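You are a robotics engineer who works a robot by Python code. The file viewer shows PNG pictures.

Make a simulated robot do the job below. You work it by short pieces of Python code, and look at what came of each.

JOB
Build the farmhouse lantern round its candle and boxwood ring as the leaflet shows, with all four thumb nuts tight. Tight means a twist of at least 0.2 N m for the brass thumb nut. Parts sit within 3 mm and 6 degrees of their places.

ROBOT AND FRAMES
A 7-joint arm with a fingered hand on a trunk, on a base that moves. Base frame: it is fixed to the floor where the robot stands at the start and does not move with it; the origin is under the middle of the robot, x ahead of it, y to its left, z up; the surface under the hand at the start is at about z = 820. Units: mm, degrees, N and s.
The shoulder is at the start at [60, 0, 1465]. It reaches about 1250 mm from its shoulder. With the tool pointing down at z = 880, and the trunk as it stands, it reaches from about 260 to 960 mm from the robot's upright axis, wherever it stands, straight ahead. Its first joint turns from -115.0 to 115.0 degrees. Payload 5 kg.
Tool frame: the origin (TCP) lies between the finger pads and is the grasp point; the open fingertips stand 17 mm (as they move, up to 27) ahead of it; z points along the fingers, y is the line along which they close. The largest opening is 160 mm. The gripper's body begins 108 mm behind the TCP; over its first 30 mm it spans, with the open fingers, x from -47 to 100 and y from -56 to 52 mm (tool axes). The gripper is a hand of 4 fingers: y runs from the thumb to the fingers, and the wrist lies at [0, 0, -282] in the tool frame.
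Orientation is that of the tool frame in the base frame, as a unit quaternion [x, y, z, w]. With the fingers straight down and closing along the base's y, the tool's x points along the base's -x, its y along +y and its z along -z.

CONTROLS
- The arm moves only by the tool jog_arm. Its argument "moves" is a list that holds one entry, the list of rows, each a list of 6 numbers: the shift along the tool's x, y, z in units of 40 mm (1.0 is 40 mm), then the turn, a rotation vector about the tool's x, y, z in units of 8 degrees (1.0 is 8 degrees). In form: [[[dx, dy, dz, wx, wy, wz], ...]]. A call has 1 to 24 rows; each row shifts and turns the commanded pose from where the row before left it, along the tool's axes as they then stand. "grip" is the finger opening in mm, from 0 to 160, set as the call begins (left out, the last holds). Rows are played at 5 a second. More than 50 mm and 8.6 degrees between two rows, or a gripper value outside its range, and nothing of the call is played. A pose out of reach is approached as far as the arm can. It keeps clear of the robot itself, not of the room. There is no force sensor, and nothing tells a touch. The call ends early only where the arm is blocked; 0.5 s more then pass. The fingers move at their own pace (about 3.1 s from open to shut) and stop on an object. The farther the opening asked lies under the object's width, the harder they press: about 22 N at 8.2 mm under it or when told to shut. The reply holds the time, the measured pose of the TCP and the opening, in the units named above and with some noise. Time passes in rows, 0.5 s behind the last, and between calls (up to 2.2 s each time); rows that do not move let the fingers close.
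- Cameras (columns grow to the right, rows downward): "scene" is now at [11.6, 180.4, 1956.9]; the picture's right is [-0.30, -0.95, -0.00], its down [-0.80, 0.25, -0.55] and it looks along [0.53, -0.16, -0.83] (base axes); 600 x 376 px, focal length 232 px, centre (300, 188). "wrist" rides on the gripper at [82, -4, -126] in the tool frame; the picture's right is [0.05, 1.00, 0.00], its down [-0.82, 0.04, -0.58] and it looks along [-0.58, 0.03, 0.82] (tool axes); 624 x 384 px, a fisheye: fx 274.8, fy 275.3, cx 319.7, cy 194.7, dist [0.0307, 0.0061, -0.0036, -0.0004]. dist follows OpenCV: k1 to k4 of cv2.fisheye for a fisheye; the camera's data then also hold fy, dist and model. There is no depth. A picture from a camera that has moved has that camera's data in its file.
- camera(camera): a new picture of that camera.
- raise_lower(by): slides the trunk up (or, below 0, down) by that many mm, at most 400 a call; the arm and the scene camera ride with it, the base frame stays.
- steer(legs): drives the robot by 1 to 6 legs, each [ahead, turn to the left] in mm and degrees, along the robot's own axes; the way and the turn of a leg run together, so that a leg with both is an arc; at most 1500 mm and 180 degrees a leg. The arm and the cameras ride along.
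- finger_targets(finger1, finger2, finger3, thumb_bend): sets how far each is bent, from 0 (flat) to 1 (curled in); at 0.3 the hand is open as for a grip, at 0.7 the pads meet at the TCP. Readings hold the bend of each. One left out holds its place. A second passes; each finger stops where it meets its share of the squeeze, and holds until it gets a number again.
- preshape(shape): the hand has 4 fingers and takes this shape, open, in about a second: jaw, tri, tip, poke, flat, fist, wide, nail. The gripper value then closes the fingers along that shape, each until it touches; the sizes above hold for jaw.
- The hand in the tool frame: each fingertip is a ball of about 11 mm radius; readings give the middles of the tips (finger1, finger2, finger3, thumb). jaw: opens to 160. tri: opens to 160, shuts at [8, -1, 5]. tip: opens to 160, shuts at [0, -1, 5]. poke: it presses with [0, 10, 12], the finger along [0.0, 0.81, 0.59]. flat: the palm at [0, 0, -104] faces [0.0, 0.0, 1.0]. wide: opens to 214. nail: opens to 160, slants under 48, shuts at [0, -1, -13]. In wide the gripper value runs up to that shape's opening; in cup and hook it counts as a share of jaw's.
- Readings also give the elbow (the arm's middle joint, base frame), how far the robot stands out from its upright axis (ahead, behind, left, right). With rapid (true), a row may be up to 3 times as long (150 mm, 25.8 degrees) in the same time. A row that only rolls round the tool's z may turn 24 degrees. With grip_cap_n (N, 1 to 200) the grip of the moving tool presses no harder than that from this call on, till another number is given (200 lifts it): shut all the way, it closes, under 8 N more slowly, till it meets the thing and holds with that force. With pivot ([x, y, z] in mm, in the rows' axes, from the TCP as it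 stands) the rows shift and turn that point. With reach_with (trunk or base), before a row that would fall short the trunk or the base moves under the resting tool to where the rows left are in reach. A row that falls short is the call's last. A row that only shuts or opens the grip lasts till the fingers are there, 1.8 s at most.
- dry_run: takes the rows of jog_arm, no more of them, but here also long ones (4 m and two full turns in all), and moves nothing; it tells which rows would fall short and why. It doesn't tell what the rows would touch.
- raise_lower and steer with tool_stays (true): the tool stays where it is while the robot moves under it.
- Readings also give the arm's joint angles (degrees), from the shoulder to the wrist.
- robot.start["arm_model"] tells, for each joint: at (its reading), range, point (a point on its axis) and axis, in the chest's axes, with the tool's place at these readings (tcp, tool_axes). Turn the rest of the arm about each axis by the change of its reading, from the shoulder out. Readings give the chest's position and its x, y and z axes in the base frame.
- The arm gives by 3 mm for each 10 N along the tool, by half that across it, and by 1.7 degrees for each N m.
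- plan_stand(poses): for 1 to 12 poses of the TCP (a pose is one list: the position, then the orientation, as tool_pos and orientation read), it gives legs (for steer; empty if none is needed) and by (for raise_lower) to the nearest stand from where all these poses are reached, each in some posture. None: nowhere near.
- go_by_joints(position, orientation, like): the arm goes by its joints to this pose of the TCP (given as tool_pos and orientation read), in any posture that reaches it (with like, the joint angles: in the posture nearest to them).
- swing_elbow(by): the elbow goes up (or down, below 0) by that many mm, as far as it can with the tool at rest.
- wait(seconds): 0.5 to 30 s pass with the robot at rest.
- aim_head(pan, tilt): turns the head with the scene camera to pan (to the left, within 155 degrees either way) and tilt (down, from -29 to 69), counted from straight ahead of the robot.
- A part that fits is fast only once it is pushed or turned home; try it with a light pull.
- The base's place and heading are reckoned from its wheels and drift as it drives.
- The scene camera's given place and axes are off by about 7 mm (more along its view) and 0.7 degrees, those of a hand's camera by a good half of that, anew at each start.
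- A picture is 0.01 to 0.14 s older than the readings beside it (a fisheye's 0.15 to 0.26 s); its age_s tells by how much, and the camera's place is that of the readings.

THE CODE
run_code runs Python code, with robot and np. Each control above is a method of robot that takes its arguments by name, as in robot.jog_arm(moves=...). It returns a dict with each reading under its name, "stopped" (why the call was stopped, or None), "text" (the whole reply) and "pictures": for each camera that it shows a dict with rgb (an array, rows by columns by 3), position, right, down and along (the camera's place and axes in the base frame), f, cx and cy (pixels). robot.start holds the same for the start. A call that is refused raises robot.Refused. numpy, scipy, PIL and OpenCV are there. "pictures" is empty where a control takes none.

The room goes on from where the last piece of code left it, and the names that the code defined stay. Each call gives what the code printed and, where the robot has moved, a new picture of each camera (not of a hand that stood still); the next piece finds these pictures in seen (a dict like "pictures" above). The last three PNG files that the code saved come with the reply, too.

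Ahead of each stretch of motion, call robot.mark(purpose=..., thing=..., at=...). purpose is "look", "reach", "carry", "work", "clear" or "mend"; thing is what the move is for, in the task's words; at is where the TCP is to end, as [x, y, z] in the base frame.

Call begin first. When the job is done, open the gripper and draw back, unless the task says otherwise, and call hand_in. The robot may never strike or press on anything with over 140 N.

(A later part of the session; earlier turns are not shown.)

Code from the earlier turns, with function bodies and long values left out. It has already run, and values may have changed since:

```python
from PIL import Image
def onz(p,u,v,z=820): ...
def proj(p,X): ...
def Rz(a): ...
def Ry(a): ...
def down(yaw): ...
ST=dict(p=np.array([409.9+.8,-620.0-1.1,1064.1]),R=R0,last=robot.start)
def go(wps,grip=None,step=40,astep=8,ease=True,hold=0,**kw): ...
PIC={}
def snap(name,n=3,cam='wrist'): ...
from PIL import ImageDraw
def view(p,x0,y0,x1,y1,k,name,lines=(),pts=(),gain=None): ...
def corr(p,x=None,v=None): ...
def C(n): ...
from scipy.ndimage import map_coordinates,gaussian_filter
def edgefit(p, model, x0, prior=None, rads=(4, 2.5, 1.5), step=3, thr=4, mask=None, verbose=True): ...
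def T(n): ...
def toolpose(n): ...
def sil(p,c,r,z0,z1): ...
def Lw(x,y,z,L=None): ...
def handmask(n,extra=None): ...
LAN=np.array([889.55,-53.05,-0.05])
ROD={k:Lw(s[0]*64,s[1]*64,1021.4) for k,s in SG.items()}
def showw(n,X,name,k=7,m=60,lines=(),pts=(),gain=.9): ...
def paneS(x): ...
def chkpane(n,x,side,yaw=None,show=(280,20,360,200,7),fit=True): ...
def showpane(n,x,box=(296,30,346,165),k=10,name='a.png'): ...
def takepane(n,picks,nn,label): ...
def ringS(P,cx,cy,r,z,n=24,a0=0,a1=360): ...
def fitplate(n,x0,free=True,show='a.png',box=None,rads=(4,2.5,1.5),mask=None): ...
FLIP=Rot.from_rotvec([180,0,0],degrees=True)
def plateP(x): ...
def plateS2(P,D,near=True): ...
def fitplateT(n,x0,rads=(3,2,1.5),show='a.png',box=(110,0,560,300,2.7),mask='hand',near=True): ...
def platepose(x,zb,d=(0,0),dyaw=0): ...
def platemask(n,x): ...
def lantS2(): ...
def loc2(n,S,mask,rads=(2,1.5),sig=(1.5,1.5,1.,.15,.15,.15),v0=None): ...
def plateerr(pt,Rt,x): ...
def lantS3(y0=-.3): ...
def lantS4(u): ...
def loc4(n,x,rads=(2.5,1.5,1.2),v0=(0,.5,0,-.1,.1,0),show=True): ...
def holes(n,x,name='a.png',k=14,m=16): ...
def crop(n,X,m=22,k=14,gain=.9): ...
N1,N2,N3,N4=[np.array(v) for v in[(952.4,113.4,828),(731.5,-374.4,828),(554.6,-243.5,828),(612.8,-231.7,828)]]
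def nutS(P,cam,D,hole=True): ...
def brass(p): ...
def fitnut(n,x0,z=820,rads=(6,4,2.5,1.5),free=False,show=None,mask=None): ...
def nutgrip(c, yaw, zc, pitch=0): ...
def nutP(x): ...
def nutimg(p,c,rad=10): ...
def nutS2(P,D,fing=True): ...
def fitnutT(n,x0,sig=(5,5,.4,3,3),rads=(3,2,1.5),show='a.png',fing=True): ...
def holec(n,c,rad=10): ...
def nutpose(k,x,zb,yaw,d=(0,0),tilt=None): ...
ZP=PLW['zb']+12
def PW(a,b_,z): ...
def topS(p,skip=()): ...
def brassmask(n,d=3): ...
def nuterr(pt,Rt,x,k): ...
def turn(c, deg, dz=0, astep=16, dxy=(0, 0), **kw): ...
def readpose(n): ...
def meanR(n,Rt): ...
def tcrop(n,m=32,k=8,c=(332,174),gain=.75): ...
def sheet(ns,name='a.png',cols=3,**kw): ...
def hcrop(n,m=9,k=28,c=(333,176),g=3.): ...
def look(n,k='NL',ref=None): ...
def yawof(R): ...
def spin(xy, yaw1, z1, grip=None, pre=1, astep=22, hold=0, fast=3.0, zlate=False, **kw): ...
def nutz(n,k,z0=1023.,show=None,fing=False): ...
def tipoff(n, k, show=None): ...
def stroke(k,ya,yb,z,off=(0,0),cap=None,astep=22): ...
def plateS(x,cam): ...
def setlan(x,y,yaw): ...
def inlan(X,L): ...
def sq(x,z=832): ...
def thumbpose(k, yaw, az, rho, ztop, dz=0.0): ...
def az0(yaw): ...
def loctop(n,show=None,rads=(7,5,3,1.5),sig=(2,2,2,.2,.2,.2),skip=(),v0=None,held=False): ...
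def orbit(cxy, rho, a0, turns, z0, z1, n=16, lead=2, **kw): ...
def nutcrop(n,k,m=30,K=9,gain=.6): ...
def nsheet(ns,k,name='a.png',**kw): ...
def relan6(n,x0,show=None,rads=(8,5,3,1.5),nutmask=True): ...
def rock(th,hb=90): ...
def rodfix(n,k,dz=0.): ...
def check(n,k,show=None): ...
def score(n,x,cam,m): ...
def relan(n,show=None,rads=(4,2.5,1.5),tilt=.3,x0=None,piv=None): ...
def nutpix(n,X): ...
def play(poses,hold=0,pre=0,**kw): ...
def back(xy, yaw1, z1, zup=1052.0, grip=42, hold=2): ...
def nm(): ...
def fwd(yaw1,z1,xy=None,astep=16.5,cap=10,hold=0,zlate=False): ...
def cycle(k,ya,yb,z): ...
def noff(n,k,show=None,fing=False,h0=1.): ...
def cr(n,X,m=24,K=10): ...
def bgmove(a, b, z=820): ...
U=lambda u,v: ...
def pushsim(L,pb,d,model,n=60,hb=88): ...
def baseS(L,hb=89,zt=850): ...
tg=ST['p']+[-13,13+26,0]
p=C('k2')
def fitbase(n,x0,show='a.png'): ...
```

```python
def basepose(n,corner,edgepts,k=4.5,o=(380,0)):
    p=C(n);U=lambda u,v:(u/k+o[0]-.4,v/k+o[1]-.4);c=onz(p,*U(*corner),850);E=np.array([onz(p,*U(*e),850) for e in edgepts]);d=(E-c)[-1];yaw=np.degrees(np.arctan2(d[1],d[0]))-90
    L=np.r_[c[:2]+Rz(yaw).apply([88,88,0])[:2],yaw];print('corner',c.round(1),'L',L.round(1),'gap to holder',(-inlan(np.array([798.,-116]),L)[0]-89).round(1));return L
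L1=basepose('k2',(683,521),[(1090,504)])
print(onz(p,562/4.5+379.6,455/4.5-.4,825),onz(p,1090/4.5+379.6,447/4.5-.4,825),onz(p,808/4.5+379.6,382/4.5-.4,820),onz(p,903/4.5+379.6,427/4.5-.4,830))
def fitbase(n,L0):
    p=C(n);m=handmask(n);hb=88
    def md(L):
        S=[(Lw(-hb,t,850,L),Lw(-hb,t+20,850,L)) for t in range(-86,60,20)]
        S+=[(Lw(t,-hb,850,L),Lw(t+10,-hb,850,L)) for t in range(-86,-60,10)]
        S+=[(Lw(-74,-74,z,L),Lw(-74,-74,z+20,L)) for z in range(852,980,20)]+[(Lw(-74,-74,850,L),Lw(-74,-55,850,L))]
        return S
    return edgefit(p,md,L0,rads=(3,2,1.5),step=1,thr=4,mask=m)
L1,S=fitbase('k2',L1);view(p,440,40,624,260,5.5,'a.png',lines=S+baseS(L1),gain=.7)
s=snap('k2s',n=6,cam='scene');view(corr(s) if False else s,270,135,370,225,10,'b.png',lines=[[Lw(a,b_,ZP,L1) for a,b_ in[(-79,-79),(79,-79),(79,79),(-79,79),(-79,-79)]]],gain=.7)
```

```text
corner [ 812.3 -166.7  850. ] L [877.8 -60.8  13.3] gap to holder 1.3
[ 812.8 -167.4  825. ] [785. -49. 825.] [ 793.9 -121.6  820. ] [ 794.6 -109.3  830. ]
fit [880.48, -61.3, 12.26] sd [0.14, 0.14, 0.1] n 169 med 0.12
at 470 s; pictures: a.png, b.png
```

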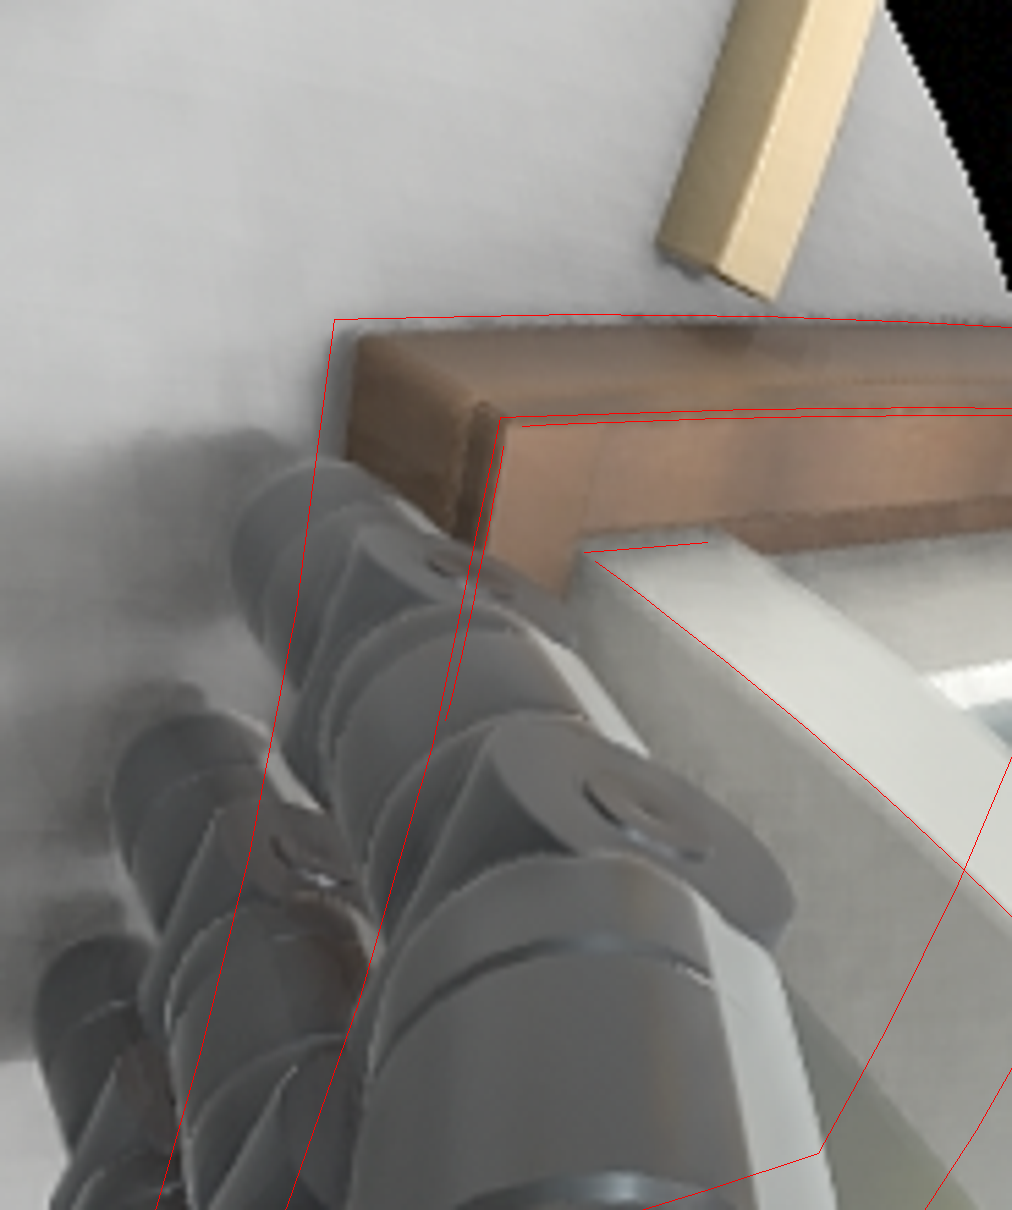

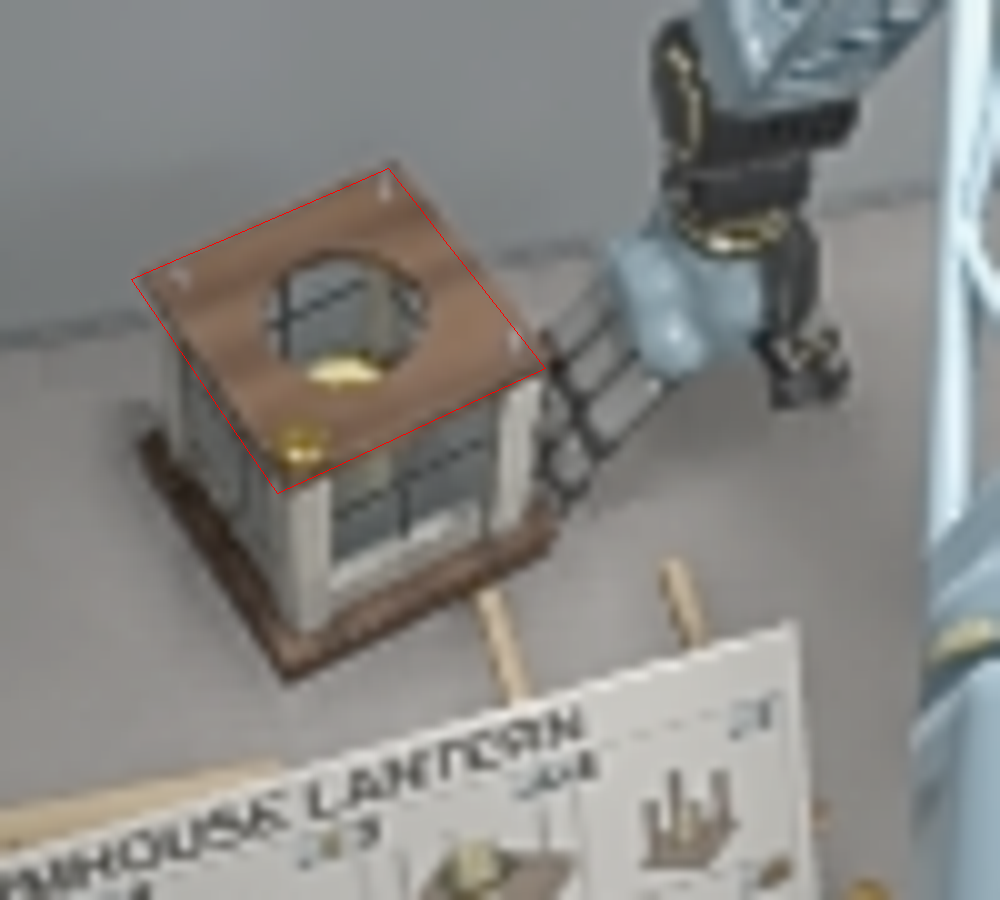

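```python
tg=ST['p']+[0,16,0.5]
robot.mark(purpose='mend',thing='farmhouse lantern',at=[float(v) for v in tg])
go([(tg,None)],step=4,hold=1)
snap('k3',n=6);p=C('k3');print(ST['last']['fingertips'])
L2,S=fitbase('k3',[877,-51,8.5]);view(p,440,40,624,260,5.5,'a.png',lines=S+baseS(L2),gain=.7)
```

```text
t 472.4 pos [864.3, -251.5, 846.3] err [-2.7 -2.5 -1.2] rot err [-0.5  0.   0.2] w 159.2 q [27.3, 76.7, 9.2, 82.8, -25.5, 22.5, -91.6] stop None
[[29.8, 91.7, 6.7], [0.6, 90.4, 6.1], [-30.7, 90.0, 5.5], [-0.4, -92.3, 4.0]]
fit [880.61, -53.19, 5.71] sd [0.15, 0.33, 0.11] n 72 med 0.32
at 473 s; pictures: scene, wrist, a.png
```

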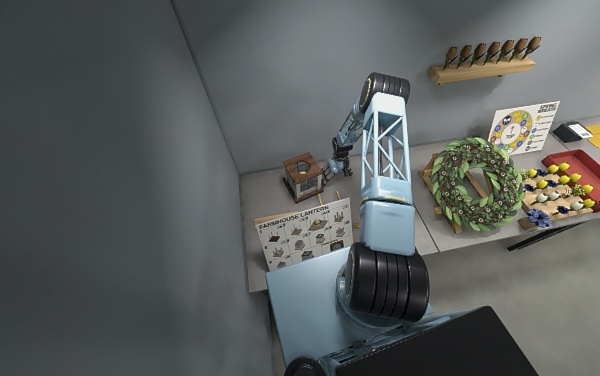

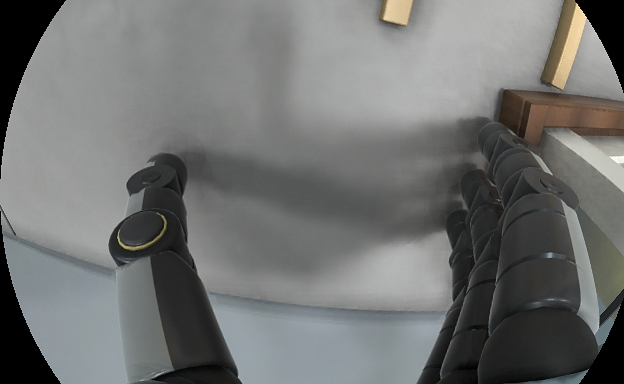

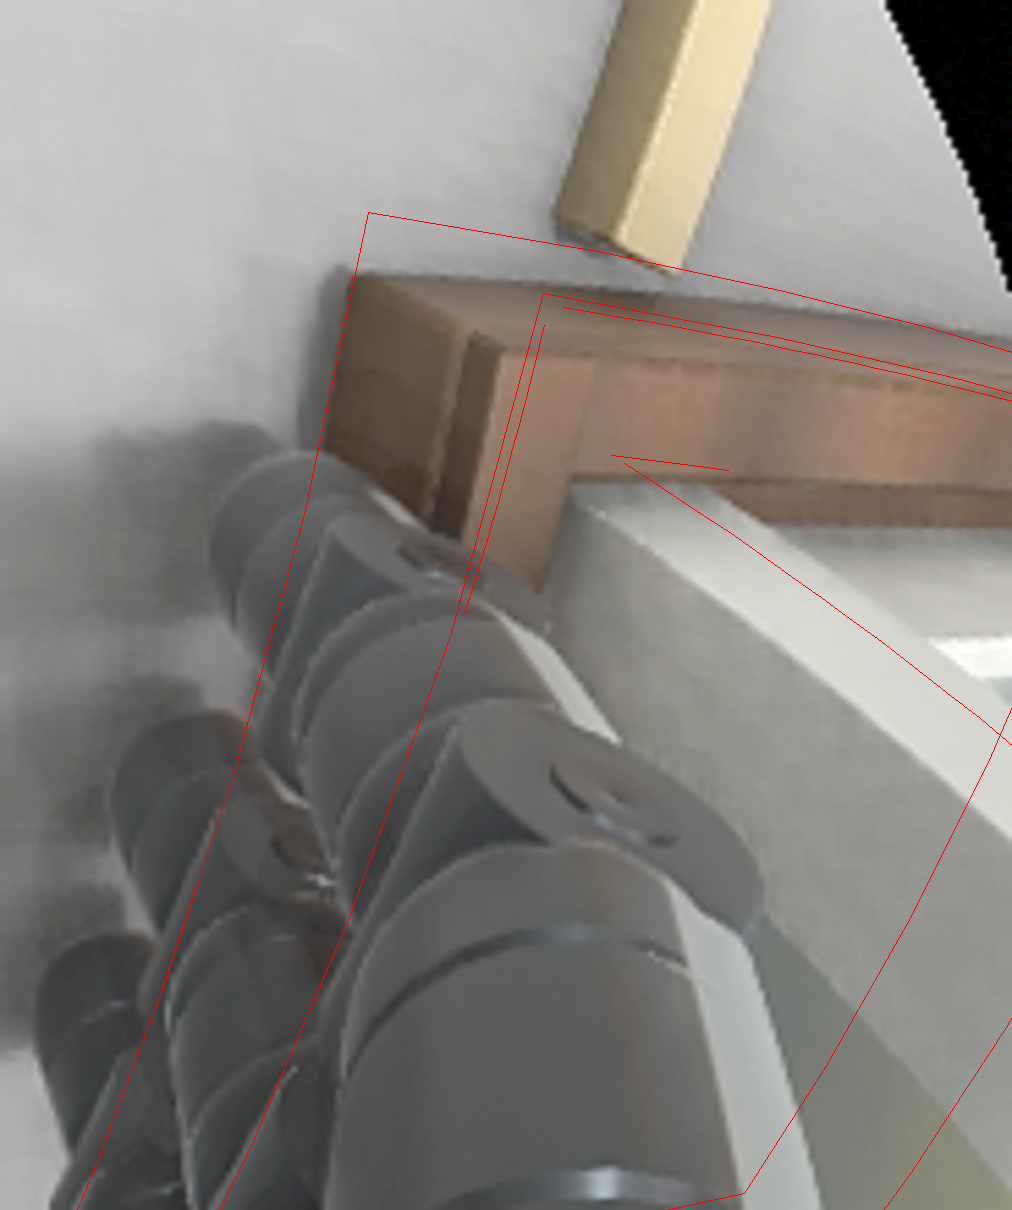

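```python
L2=basepose('k3',(502,351),[(1005,385)],k=5.5,o=(440,40));setlan(*L2)
def nutpix(n,X,z=828):
    p=corr(PIC[n]);u0,v0=np.round(proj(p,X)[0]).astype(int);m=22
    if not(0<u0<624 and 0<v0<384):return None
    a=p['rgb'][max(v0-m,0):v0+m,max(u0-m,0):u0+m].astype(float)
    M=((a[...,0]-a[...,2])>.5*a[...,0])&(a[...,1]>.6*a[...,0])&(a[...,0]>60);from scipy import ndimage as ni
    M=ni.binary_fill_holes(M);lab,nl=ni.label(M)
    if not nl:return None
    cs=np.array([ni.center_of_mass(lab==i+1)[::-1] for i in range(nl)])+[max(u0-m,0),max(v0-m,0)];ar=ni.sum(M,lab,range(1,nl+1));ok=ar>40
    if not ok.any():return None
    c=cs[ok][np.argmin(np.linalg.norm(cs[ok]-[u0,v0],axis=1))];return onz(p,c[0],c[1],z)
for c in([731,-375],[611,-232],[552,-244]):
    Q=[nutpix(n,np.r_[c,828]) for n in('m12','m17','m19','m21','m22','m25','m26','m27','m28','m30')];Q=np.array([q for q in Q if q is not None]);print(Q[:,:2].round(1).tolist(),np.median(Q,0))
    if c[0]==731:N2=np.median(Q,0)
tg=np.r_[N2[:2],872.]
robot.mark(purpose='reach',thing='brass thumb nut',at=[float(v) for v in np.r_[N2[:2],837]])
go([(ST['p']+[0,-14,6],None),(ST['p']+[-14,-45,34],down(8)),(np.r_[790,-352,890],down(40)),(tg,down(75))],grip=42,step=22,astep=8,hold=2);ST['yaw']=75.
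snap('k4',n=6);showw('k4',np.r_[N2[:2],830],'a.png',k=10,m=45,pts=[np.r_[N2[:2],833]])
```

```text
corner [ 807.2 -153.6  850. ] L [878.4 -51.5  10.1] gap to holder 1.5
[[731.9, -378.6], [732.1, -376.2], [732.4, -375.1], [732.3, -374.5], [733.0, -375.8]] [ 732.3 -375.8  828. ]
[[612.7, -231.5], [610.4, -233.1], [609.6, -232.9], [612.1, -232.6], [612.3, -232.5], [612.5, -231.3], [613.1, -232.3], [612.3, -232.2]] [ 612.3 -232.4  828. ]
[[554.7, -243.0], [551.4, -245.0], [550.9, -244.6], [553.5, -244.5], [553.8, -244.3], [554.2, -242.9], [554.9, -243.9], [553.7, -243.8]] [ 553.8 -244.1  828. ]
t 476.0 pos [728.2, -373.7, 870.5] err [-4.1  2.1 -1.5] rot err [-0.4  0.1 -0.5] w 42.7 q [50.2, 72.8, 18.6, 95.5, -56.5, 21.8, -154.7] stop None
at 476 s; pictures: scene, wrist, a.png
```

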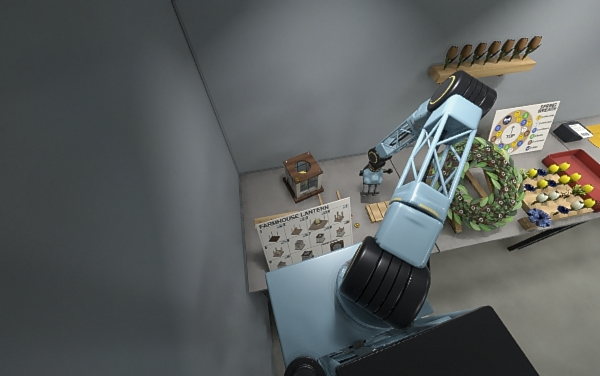

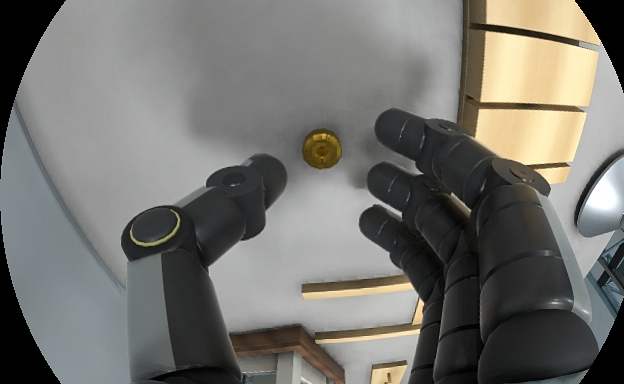

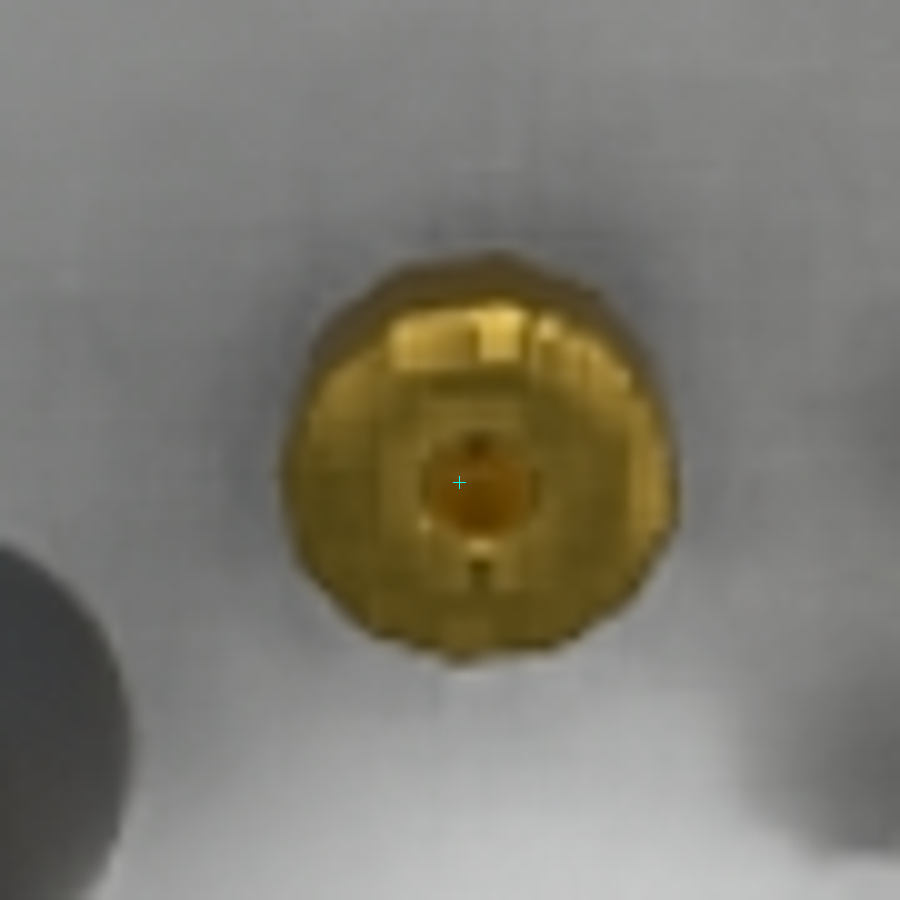

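```python
def prismS(P,camloc,R,ph,fing=False,hole=True,h=10.):
    # outline of the twelve-sided head: far edges of the top, near edges of the bottom; P(a,b,z) with z=0 at the top
    az=np.degrees(np.arctan2(camloc[1],camloc[0]));S=[]
    def f(t,z):return P(R*np.cos(np.radians(t)),R*np.sin(np.radians(t)),z)
    for i in range(12):
        mid=((ph[0]+30*i+15-az+180)%360)-180
        if fing and 52<abs(mid)<128:continue
        if 75<abs(mid)<95:continue
        z=-h+.3 if abs(mid)<90 else -.3;A_,B_=f(ph[1]+30*i,z),f(ph[1]+30*i+30,z);S.append((A_+(B_-A_)*.1,B_+(A_-B_)*.1))
    if hole:S+=ringS(P,0,0,3.45,-.2,10)
    return S
def gimg(p):
    im=p['rgb'].astype(float);v=np.clip((im[...,0]-im[...,2])/(im[...,0]+25)*250,0,255);q=dict(p);q['rgb']=np.dstack([im[...,1]**.7*5,v,im[...,2]**.7*5]);return q
def fitscore(q,L):
    G=gaussian_filter(q['rgb'],(.6,.6,0));gm=np.sqrt((np.gradient(G,axis=0)**2+np.gradient(G,axis=1)**2).sum(2));uv=proj(q,np.vstack([np.linspace(s[0],s[1],6) for s in L]));return map_coordinates(gm,[uv[:,1],uv[:,0]],order=1).mean()
def tablenut(n,xy,show='a.png',zs=.05,zt=833.):
    p=C(n);q=gimg(p);c0=nutpix(n,np.r_[xy[:2],828]);c0=np.array(xy[:2]) if c0 is None else c0[:2];cam=p['position']-np.r_[c0,zt];best=None
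    for ph0 in(0,10,20):
        md=lambda x:prismS(lambda a,b_,z:np.r_[x[:2],x[3]]+[a,b_,z],cam,13.,(ph0,x[2]),hole=False)
        x,L=edgefit(q,md,np.r_[c0,ph0,zt],rads=(3,2,1.5),step=1,thr=5,verbose=False,prior=lambda x:[(x[3]-zt)/zs]);sc=fitscore(q,L)
        if best is None or sc>best[0]:best=(sc,x,L)
    sc,x,L=best;pt,Rt=toolpose(n);print('  nut',x.round(2).tolist(),'flats at yaw',round((x[2]+15)%30,1),'in tool',Rt.inv().apply(np.r_[x[:2],x[3]]-pt).round(2).tolist(),'hand',pt.round(2).tolist())
    if show:showw(n,np.r_[x[:2],830],show,k=12,m=36,lines=L,gain=.7)
    return x,pt,Rt
x,pt,Rt=tablenut('k4',N2,zs=5);x,pt,Rt=tablenut('k4',N2);print(ST['p'])
```

```text
nut [731.47, -373.1, 11.92, 829.55] flats at yaw 26.9 in tool [-2.15, -2.52, 42.17] hand [728.55, -374.33, 871.73]
  nut [731.17, -374.7, 9.47, 832.99] flats at yaw 24.5 in tool [-0.51, -2.65, 38.75] hand [728.55, -374.33, 871.73]
[ 732.3 -375.8  872. ]
at 476 s; pictures: a.png
```

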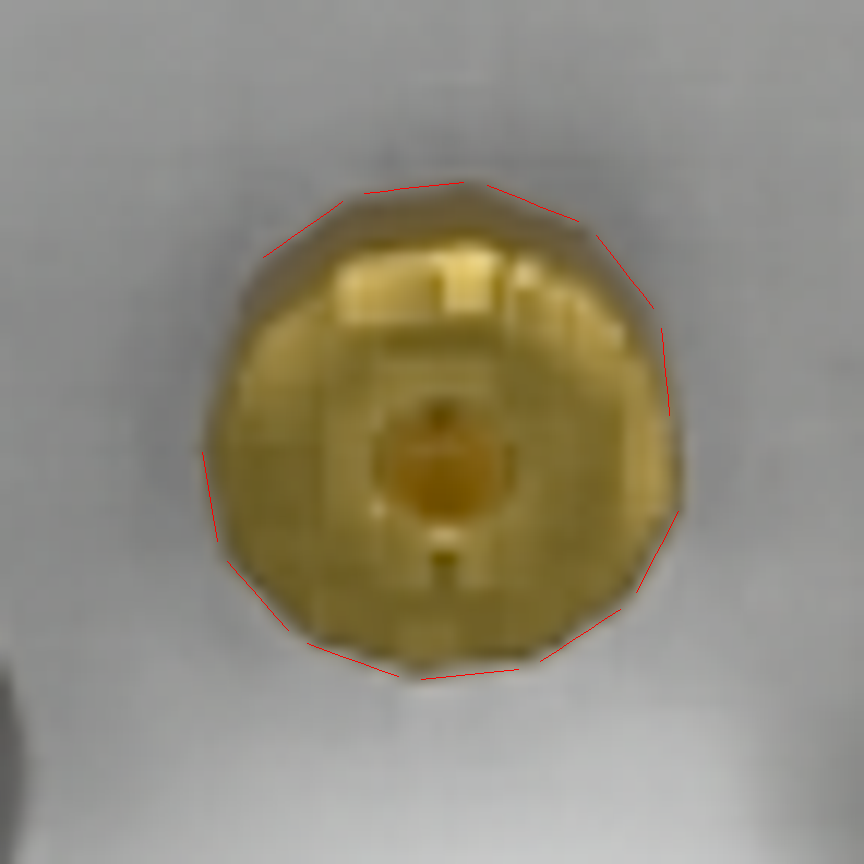

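```python
tg=np.r_[ST['p'][:2]+(x[:2]-pt[:2]),839.5]
robot.mark(purpose='reach',thing='brass thumb nut',at=[float(v) for v in tg-[0,0,2]])
go([(np.r_[tg[:2],855],down(84)),(tg,down(85))],step=9,hold=2);ST['yaw']=85.
snap('k5',n=6);x,pt,Rt=tablenut('k5',x[:2],zs=5);x,pt,Rt=tablenut('k5',x[:2]);print(ST['p'],ST['last']['fingertips'])
```

```text
t 477.5 pos [730.9, -375.9, 838.8] err [-4.   0.3 -0.7] rot err [-0.2  0.2 -0.7] w 43.2 q [52.7, 77.7, 21.9, 92.0, -63.7, 24.4, -160.6] stop None
  nut [730.55, -372.34, 10.99, 828.27] flats at yaw 26.0 in tool [-3.47, -0.23, 9.73] hand [730.0, -375.74, 838.02]
  nut [730.6, -375.16, 12.42, 832.97] flats at yaw 27.4 in tool [-0.65, -0.54, 5.05] hand [730.0, -375.74, 838.02]
[ 734.9 -376.2  839.5] [[29.7, 31.4, 5.6], [-0.7, 30.2, 5.9], [-29.7, 31.8, 5.4], [-0.3, -34.7, 4.1]]
at 478 s; pictures: scene, wrist, a.png
```

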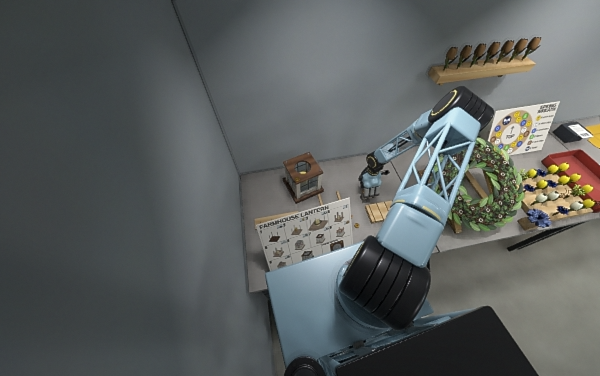

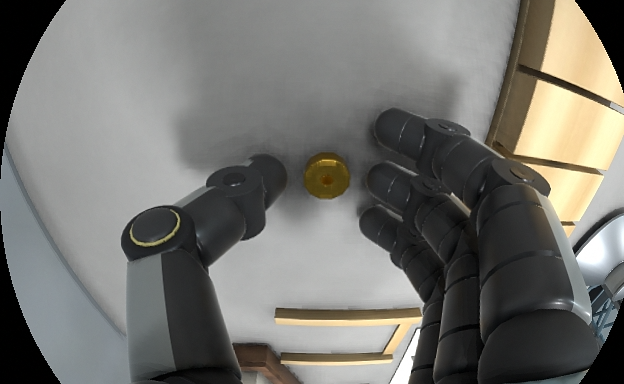

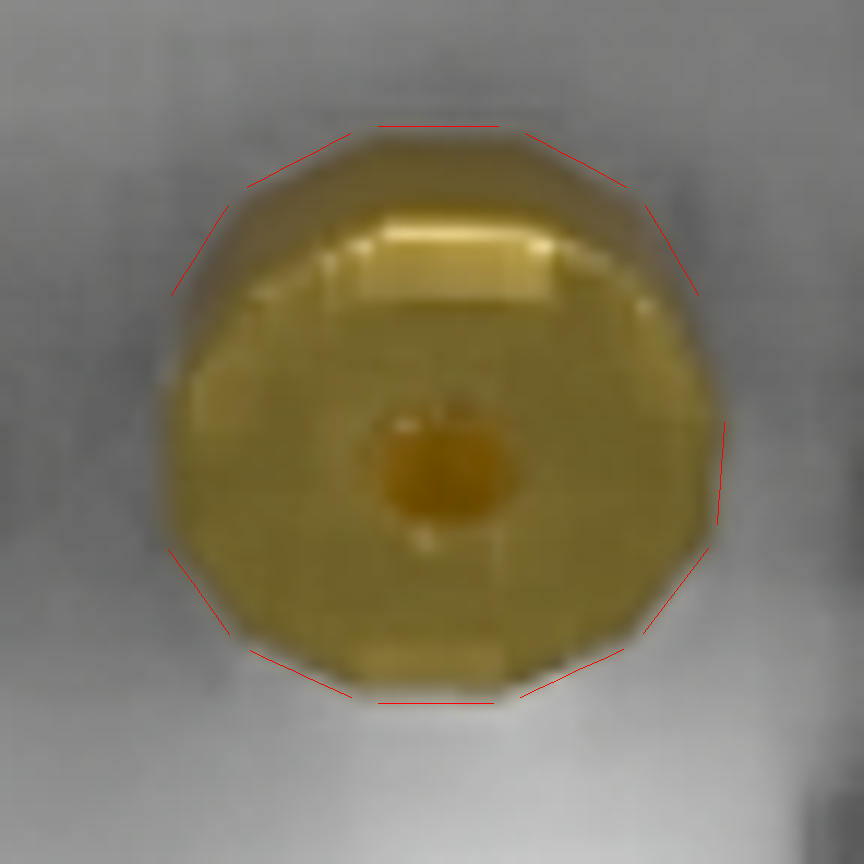

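```python
print(N1)
c=[]
for n,q in PIC.items():
    if q['rgb'].shape[1]!=624 or n=='tmp':continue
    for X in([731,-375,831],[612,-232,831],[554,-244,831],[N1[0],N1[1],831]):
        X=np.array(X,float);d=q['position']-X;an=np.degrees(np.arccos(d[2]/np.linalg.norm(d)));u,v=proj(corr(q),X)[0]
        if an<29 and 20<u<604 and 20<v<364:c.append((np.linalg.norm(d),an,n,X))
c.sort(key=lambda t:t[0]);print([(round(a),round(b),n) for a,b,n,X in c[:20]])
def cr2(n,X,m=11,K=16):
    p=corr(PIC[n]);Y=nutpix(n,X,z=828);Y=X if Y is None else np.r_[Y[:2],832];u,v=np.round(proj(p,Y)[0]).astype(int);u=np.clip(u,m,624-m);v=np.clip(v,m,384-m)
    a=p['rgb'][v-m:v+m,u-m:u+m];d=p['position']-Y;im=Image.fromarray((255*(a/255.)**.7).astype(np.uint8)).resize((2*m*K,2*m*K),Image.BICUBIC);ImageDraw.Draw(im).text((5,5),'%s d%.0f an%.0f'%(n,np.linalg.norm(d),np.degrees(np.arccos(d[2]/np.linalg.norm(d)))),fill=(255,0,0));return np.array(im)
ims=[cr2(n,X) for _,_,n,X in c[:12]]
while len(ims)%4:ims.append(ims[0]*0)
Image.fromarray(np.vstack([np.hstack(ims[i:i+4]) for i in range(0,len(ims),4)])).save('a.png')
print([(n,PIC[n]['rgb'].shape[1]) for n in PIC if n.startswith('l') or n.startswith('s')])
if 'l1' in PIC:view(PIC['l1'],0,0,PIC['l1']['rgb'].shape[1],PIC['l1']['rgb'].shape[0],2.2,'b.png')
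```

```text
[952.4 113.4 828. ]
[(175, 27, 'n4'), (176, 27, 'n8'), (186, 26, 'k4'), (189, 26, 'n1'), (219, 21, 'n5'), (233, 22, 'n9'), (259, 24, 'g2'), (259, 24, 'g3'), (297, 21, 'g1'), (306, 20, 'g4'), (307, 29, 'c1'), (316, 28, 'g1'), (323, 27, 'h3'), (325, 27, 'g4'), (359, 27, 'm10'), (386, 21, 'q6'), (392, 20, 'q5'), (441, 26, 'g8'), (449, 25, 'g6'), (449, 25, 'g7')]
[('l1', 624), ('l2', 624), ('s1', 600), ('s2', 600), ('s', 600)]
at 478 s; pictures: a.png, b.png
```

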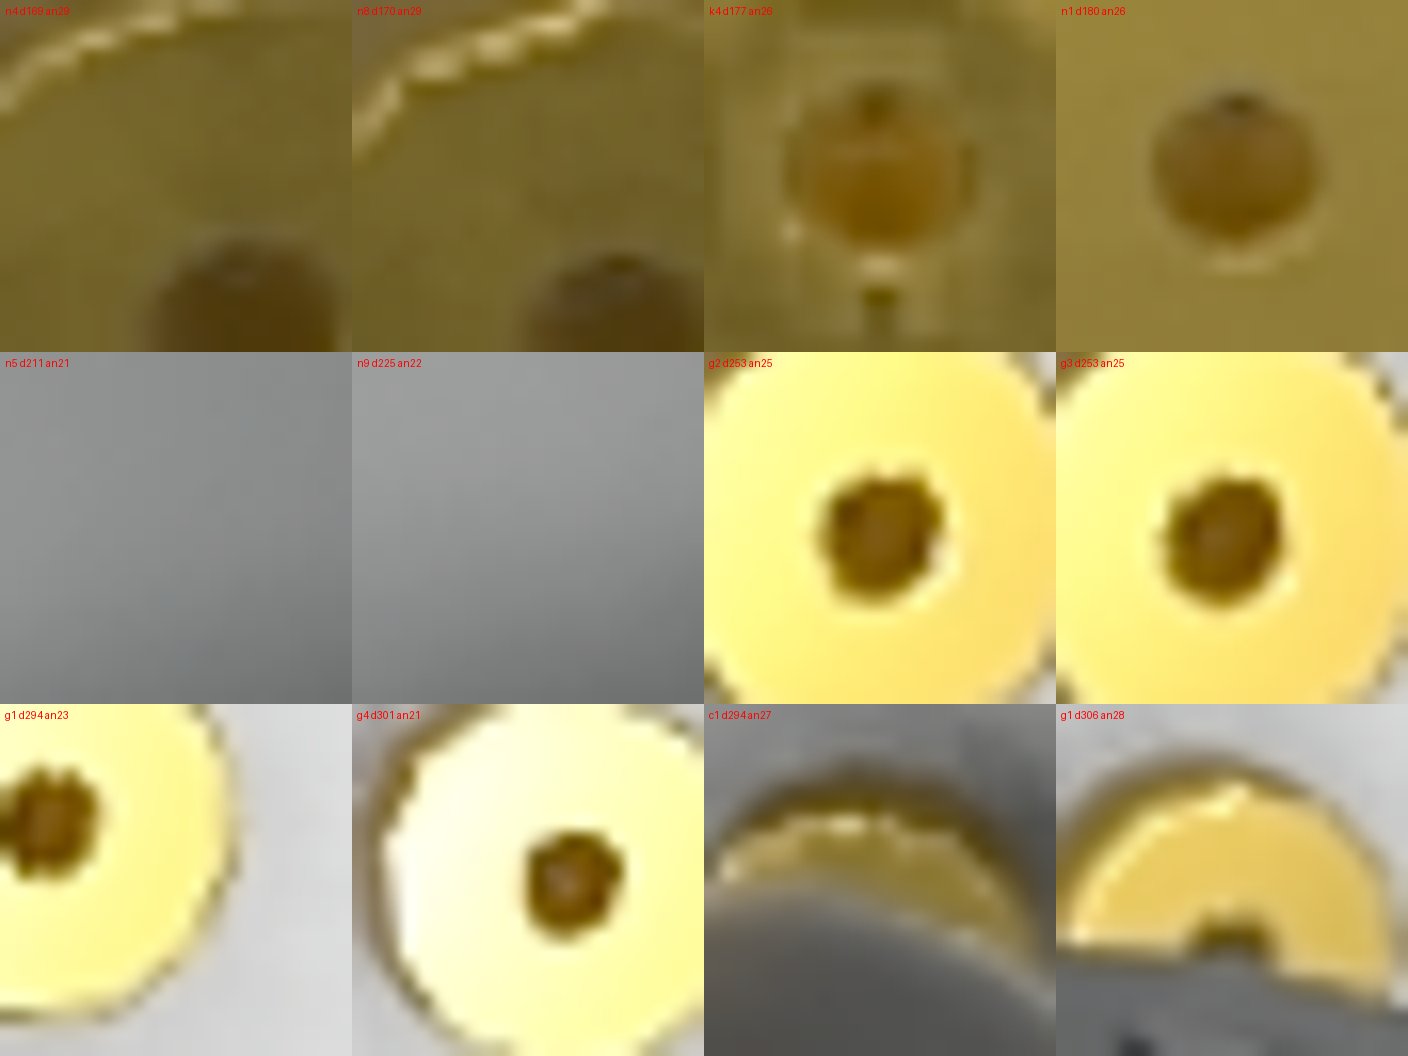

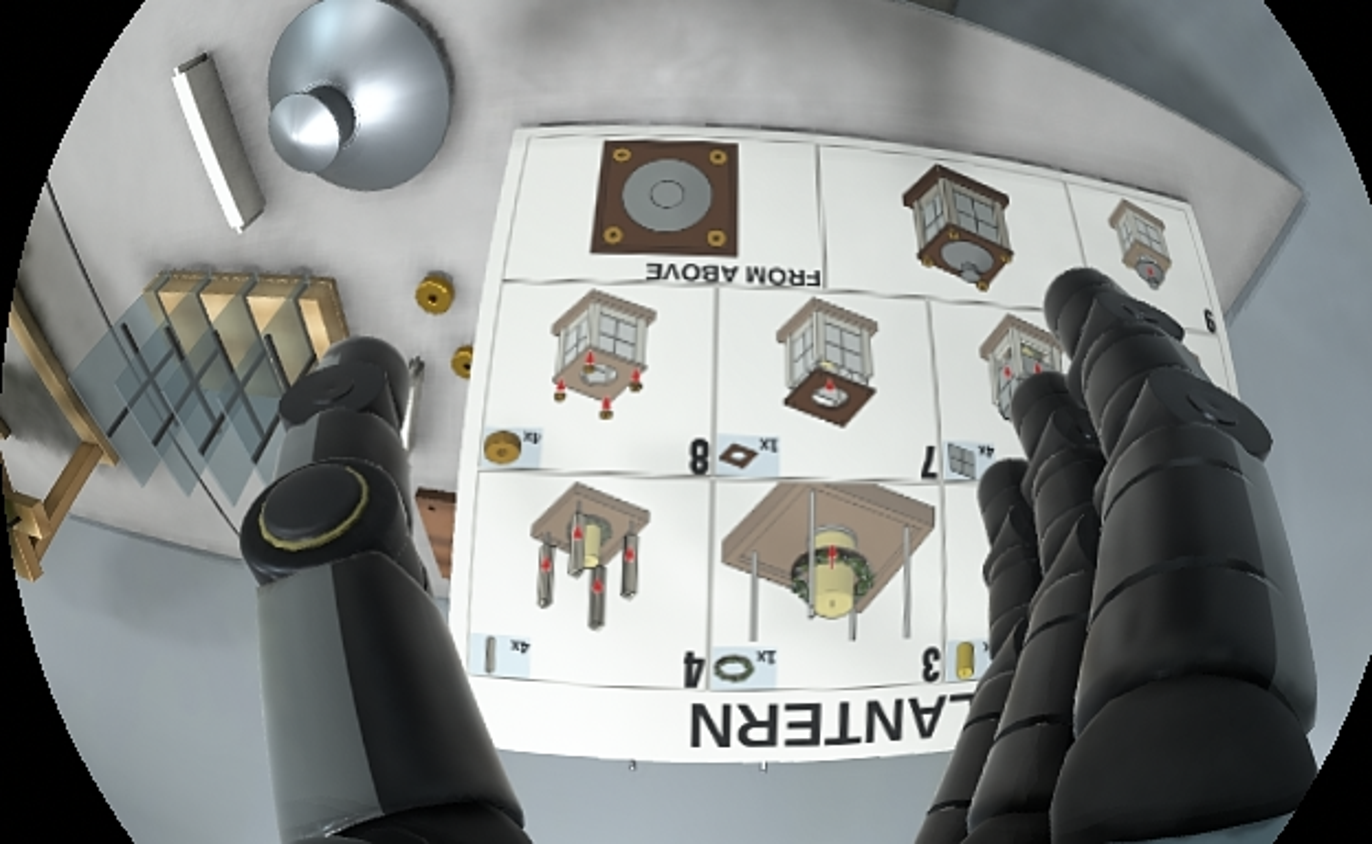

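```python
tg=ST['p']+Rt.apply([-.7,0,0])+[0,0,-2.3]
robot.mark(purpose='reach',thing='brass thumb nut',at=[float(v) for v in tg])
play([(tg,ST['R'])],hold=5,grip=10,grip_cap_n=10)
snap('k6',n=6);print(toolpose('k6')[0])
robot.mark(purpose='carry',thing='brass thumb nut',at=[float(v) for v in np.r_[ROD['NR'][:2],1030]])
go([(ST['p']+[0,0,8],None),(ST['p']+[2,4,40],None)],step=12,hold=1)
snap('k7',n=6);sheet(['k5','k6','k7'],m=34,k=7,c=(330,176));print(ST['last']['fingertips'])
```

```text
t 479.0 pos [731.8, -376.2, 837.5] err [-3.2 -0.7  0.3] rot err [-0.2  0.1 -0.7] w 20.1 q [52.5, 77.7, 21.9, 91.9, -63.8, 24.2, -160.4] stop None
  elbow [524.4, -386.0, 1533.0] tips [[29.3, 14.7, 3.8], [-0.2, 20.6, 6.3], [-29.7, 15.9, 3.9], [0.6, -21.7, 3.2]]
[ 731.7 -373.7  837.6]
t 480.5 pos [734.0, -370.1, 876.4] err [-3.   1.4 -0.8] rot err [-0.2  0.2 -0.7] w 18.6 q [53.0, 73.8, 23.0, 95.2, -62.7, 25.4, -160.4] stop None
[[30.4, 12.9, 3.3], [-0.4, 20.3, 6.2], [-29.9, 14.3, 5.0], [-0.6, -21.8, 3.0]]
at 481 s; pictures: scene, wrist, a.png
```

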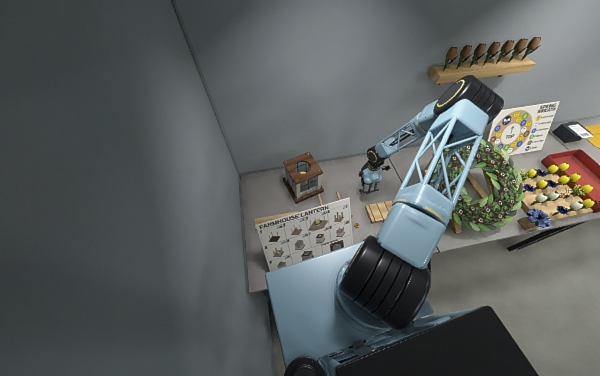

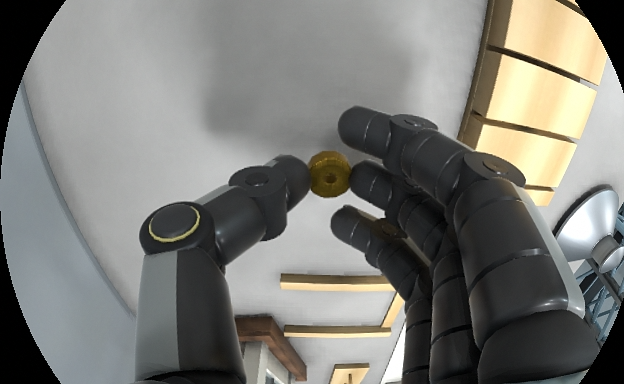

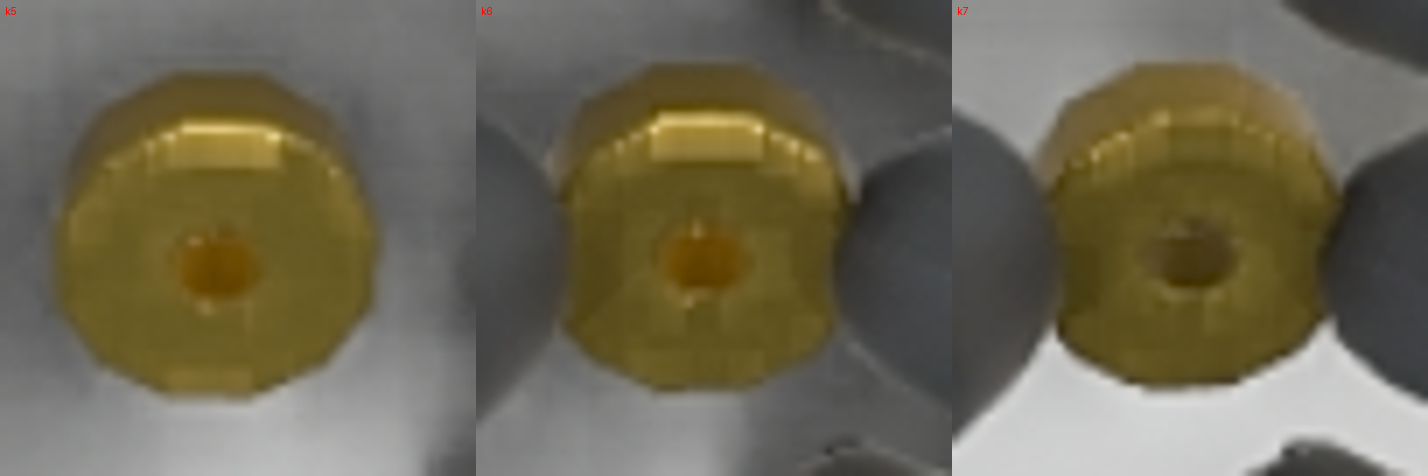

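```python
def handnut(n,zt=5.3,show=None,tilt=True):
    # the held nut's top centre in the tool frame, for a given depth, and its tilt about the pinch line
    p=T(n);q=gimg(p);best=None;cam=np.array([82.,4,130])
    mkP=lambda x:(lambda a,b_,z:np.r_[x[0],x[1],zt]+(Ry(x[3])*FLIP).apply([a,b_,z]))
    cam=FLIP.inv().apply(p['position']-[0,0,zt])
    for ph0 in(5,15,25):
        def md(x):
            P=mkP(x);S=prismS(P,cam,12.85,(ph0,x[2]),fing=True,hole=True);return S
        x,L=edgefit(q,md,[.8,1.2,ph0,0],rads=(3,2,1.5),step=1,thr=4,verbose=False,prior=lambda x:[x[3]/(6 if tilt else .01)]);sc=fitscore(q,L)
        if best is None or sc>best[0]:best=(sc,x,L)
    sc,x,L=best;print('  %s nut top in tool'%n,np.r_[x[:2],zt].round(2).tolist(),'phase %.1f tilt %.1f'%(x[2]%30,x[3]))
    if show:view(p,330-36,176-36,330+36,176+36,12,show,lines=L,gain=.7)
    return np.r_[x[:2],zt],x[3]
for n in('m5','m7','k6'):handnut(n)
NT,tl=handnut('k7')
R=down(112);tg=np.r_[ROD['NR'][:2],1066.]-R.apply([NT[0],NT[1],0])
go([(np.r_[760,-320,985],down(92)),(np.r_[795,-235,1066],down(102)),(tg+[0,-6,3],R),(tg,R)],step=30,hold=2);ST['yaw']=112.
snap('k8',n=6);x=relan('k8',show='a.png',piv=LAN[:2]);NT,tl=handnut('k8',show='b.png')
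```

```text
m5 nut top in tool [1.84, 2.73, 5.3] phase 6.5 tilt -2.5
  m7 nut top in tool [1.55, 2.89, 5.3] phase 6.0 tilt -0.8
  k6 nut top in tool [-0.52, 0.41, 5.3] phase 14.6 tilt 4.7
  k7 nut top in tool [0.44, 1.03, 5.3] phase 15.8 tilt -1.7
t 483.9 pos [827.4, -124.2, 1063.8] err [-0.   0.7 -2.2] rot err [-0.1  0.1 -0.7] w 18.6 q [40.2, 58.3, 37.9, 107.1, -59.8, 37.4, -165.6] stop None
fit [880.85, -51.09, 8.57, -0.36, 0.12, -0.23] sd [0.07, 0.05, 0.04, 0.08, 0.07, 0.11] n 316 med 0.08
  k8 nut top in tool [-0.0, 1.08, 5.3] phase 11.0 tilt 0.4
at 484 s; pictures: scene, wrist, a.png, b.png
```

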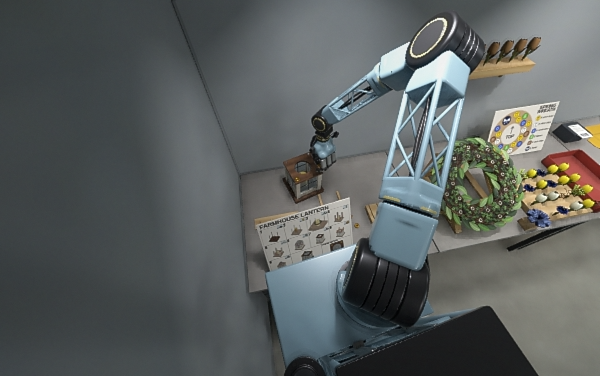

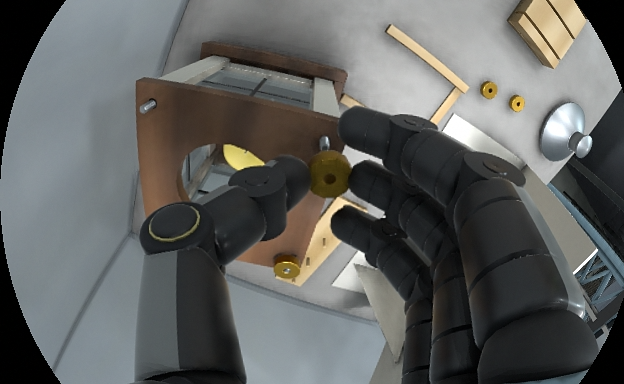

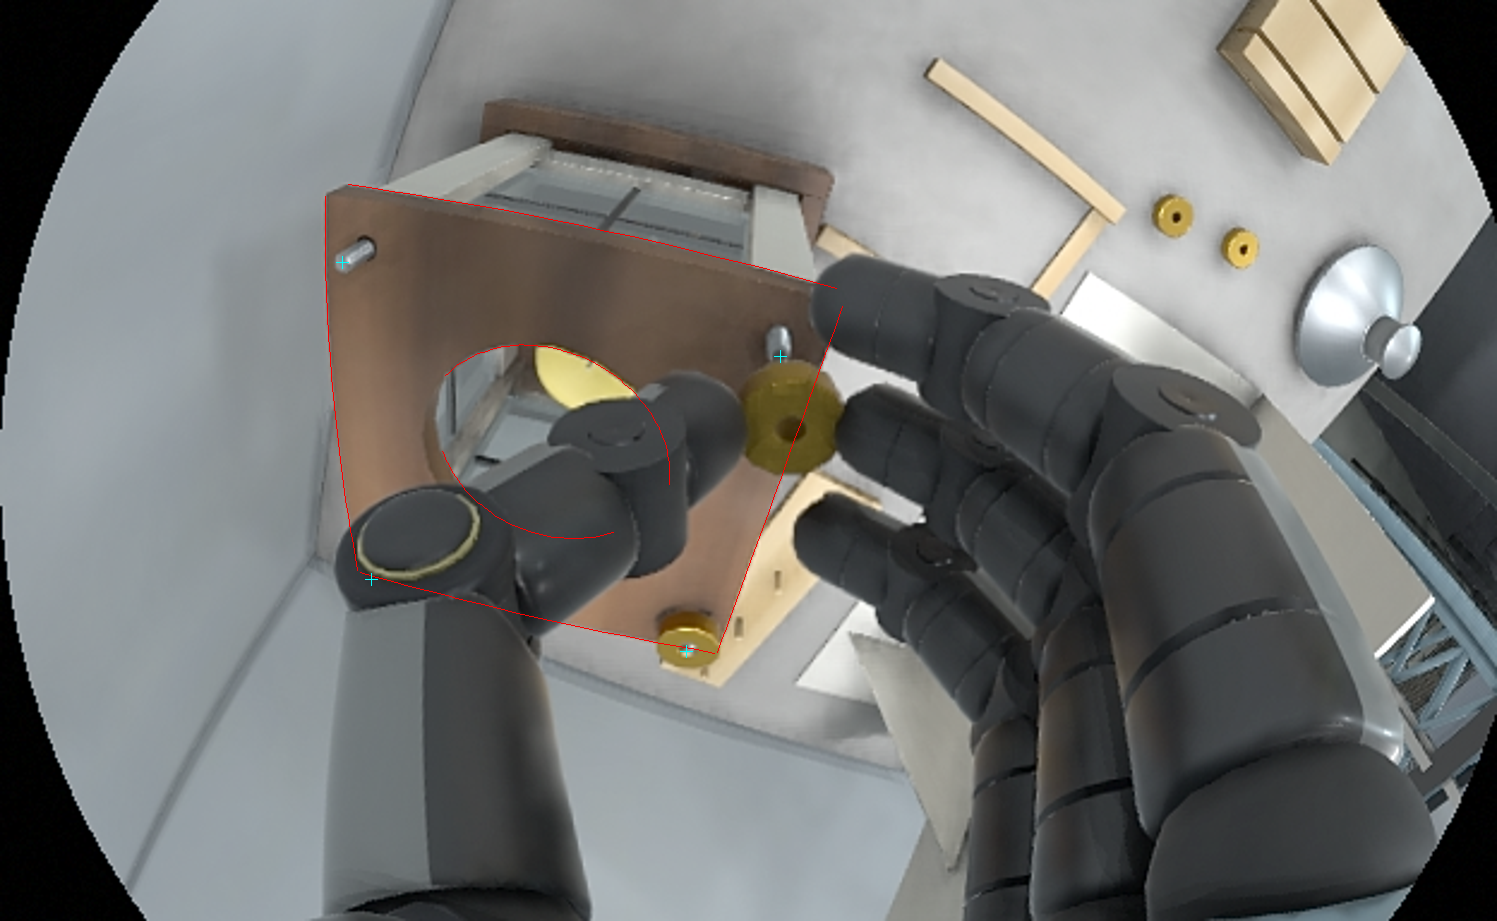

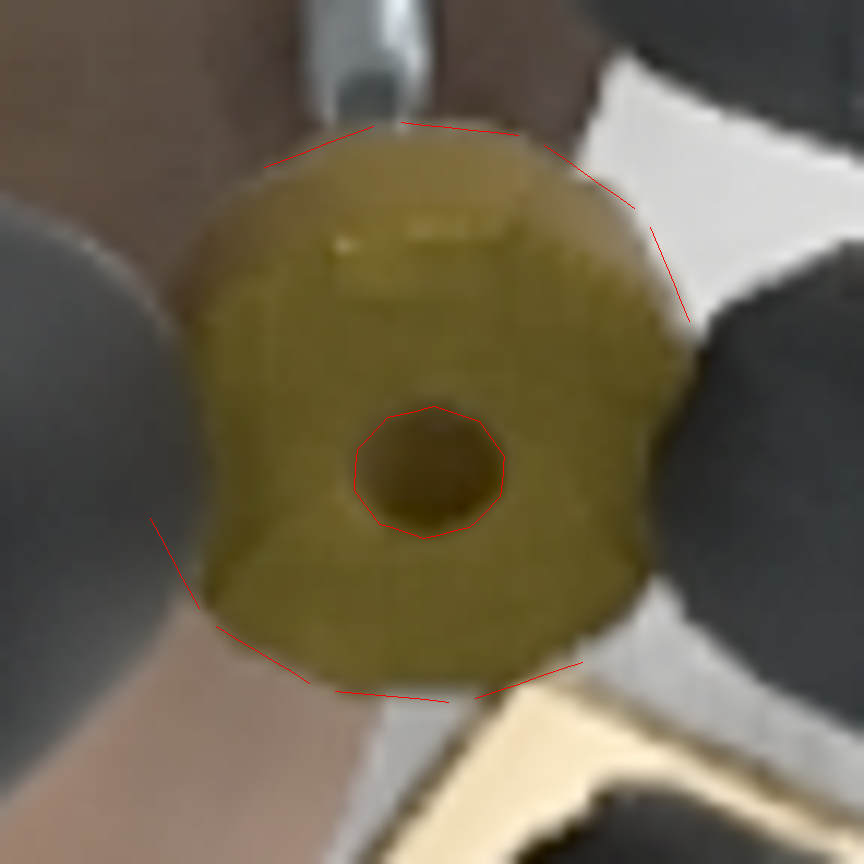

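```python
setlan(*x[:3])
def rodfit(n,k,dz,show=None):
    p=C(n);X0=ROD[k]+[0,0,dz];a=p['position']-X0;az=np.degrees(np.arctan2(a[1],a[0]))
    def md(y):
        X=np.r_[y[:2],X0[2]];P=lambda a_,b_,h:X+[a_,b_,h]
        return sil(p,X,y[2],ZP+dz+2,X0[2]-2.5)+ringS(P,0,0,2.15,0,4,az-60,az+60)
    y,L=edgefit(p,md,np.r_[X0[:2],3.],rads=(2,1.5),step=.7,thr=4,verbose=False,prior=lambda y:np.r_[(y[:2]-X0[:2])/1.,(y[2]-3)/.3])
    print('  rod',k,'- model',(y[:2]-X0[:2]).round(2),'in lantern',Rz(-LAN[2]).apply(np.r_[y[:2]-X0[:2],0])[:2].round(2),'r',round(y[2],2))
    if show:showw(n,X0+[0,0,-5],show,k=22,m=18,lines=L,gain=.8)
    return np.r_[y[:2],ROD[k][2]]
XR=rodfit('k8','NR',x[3],'a.png');rodfit('k8','FR',x[3],'b.png')
X,q=rodfix('k8','NL',x[3]);print((X-ROD['NL']).round(2))
pt,Rt=toolpose('k8');pt=pt-[0,0,x[3]];print(pt,'rod in tool',Rt.inv().apply(XR-pt),'lean',np.degrees(Rt.apply([0,0,-1])[:2]))
showw('k8',ROD['NL']-[0,0,7],'c.png',k=20,m=22,gain=.7)
```

```text
  rod NR - model [ 0.2 -0.1] in lantern [ 0.1 -0.1] r 3.21
  rod FR - model [ 0.7 -0.1] in lantern [ 0.7 -0.2] r 2.26
[-1.1  0.8  0. ]
[ 826.9 -124.4 1064.9] rod in tool [-0.2 -0.7 43.5] lean [ 0.2 -0. ]
at 484 s; pictures: a.png, b.png, c.png
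```

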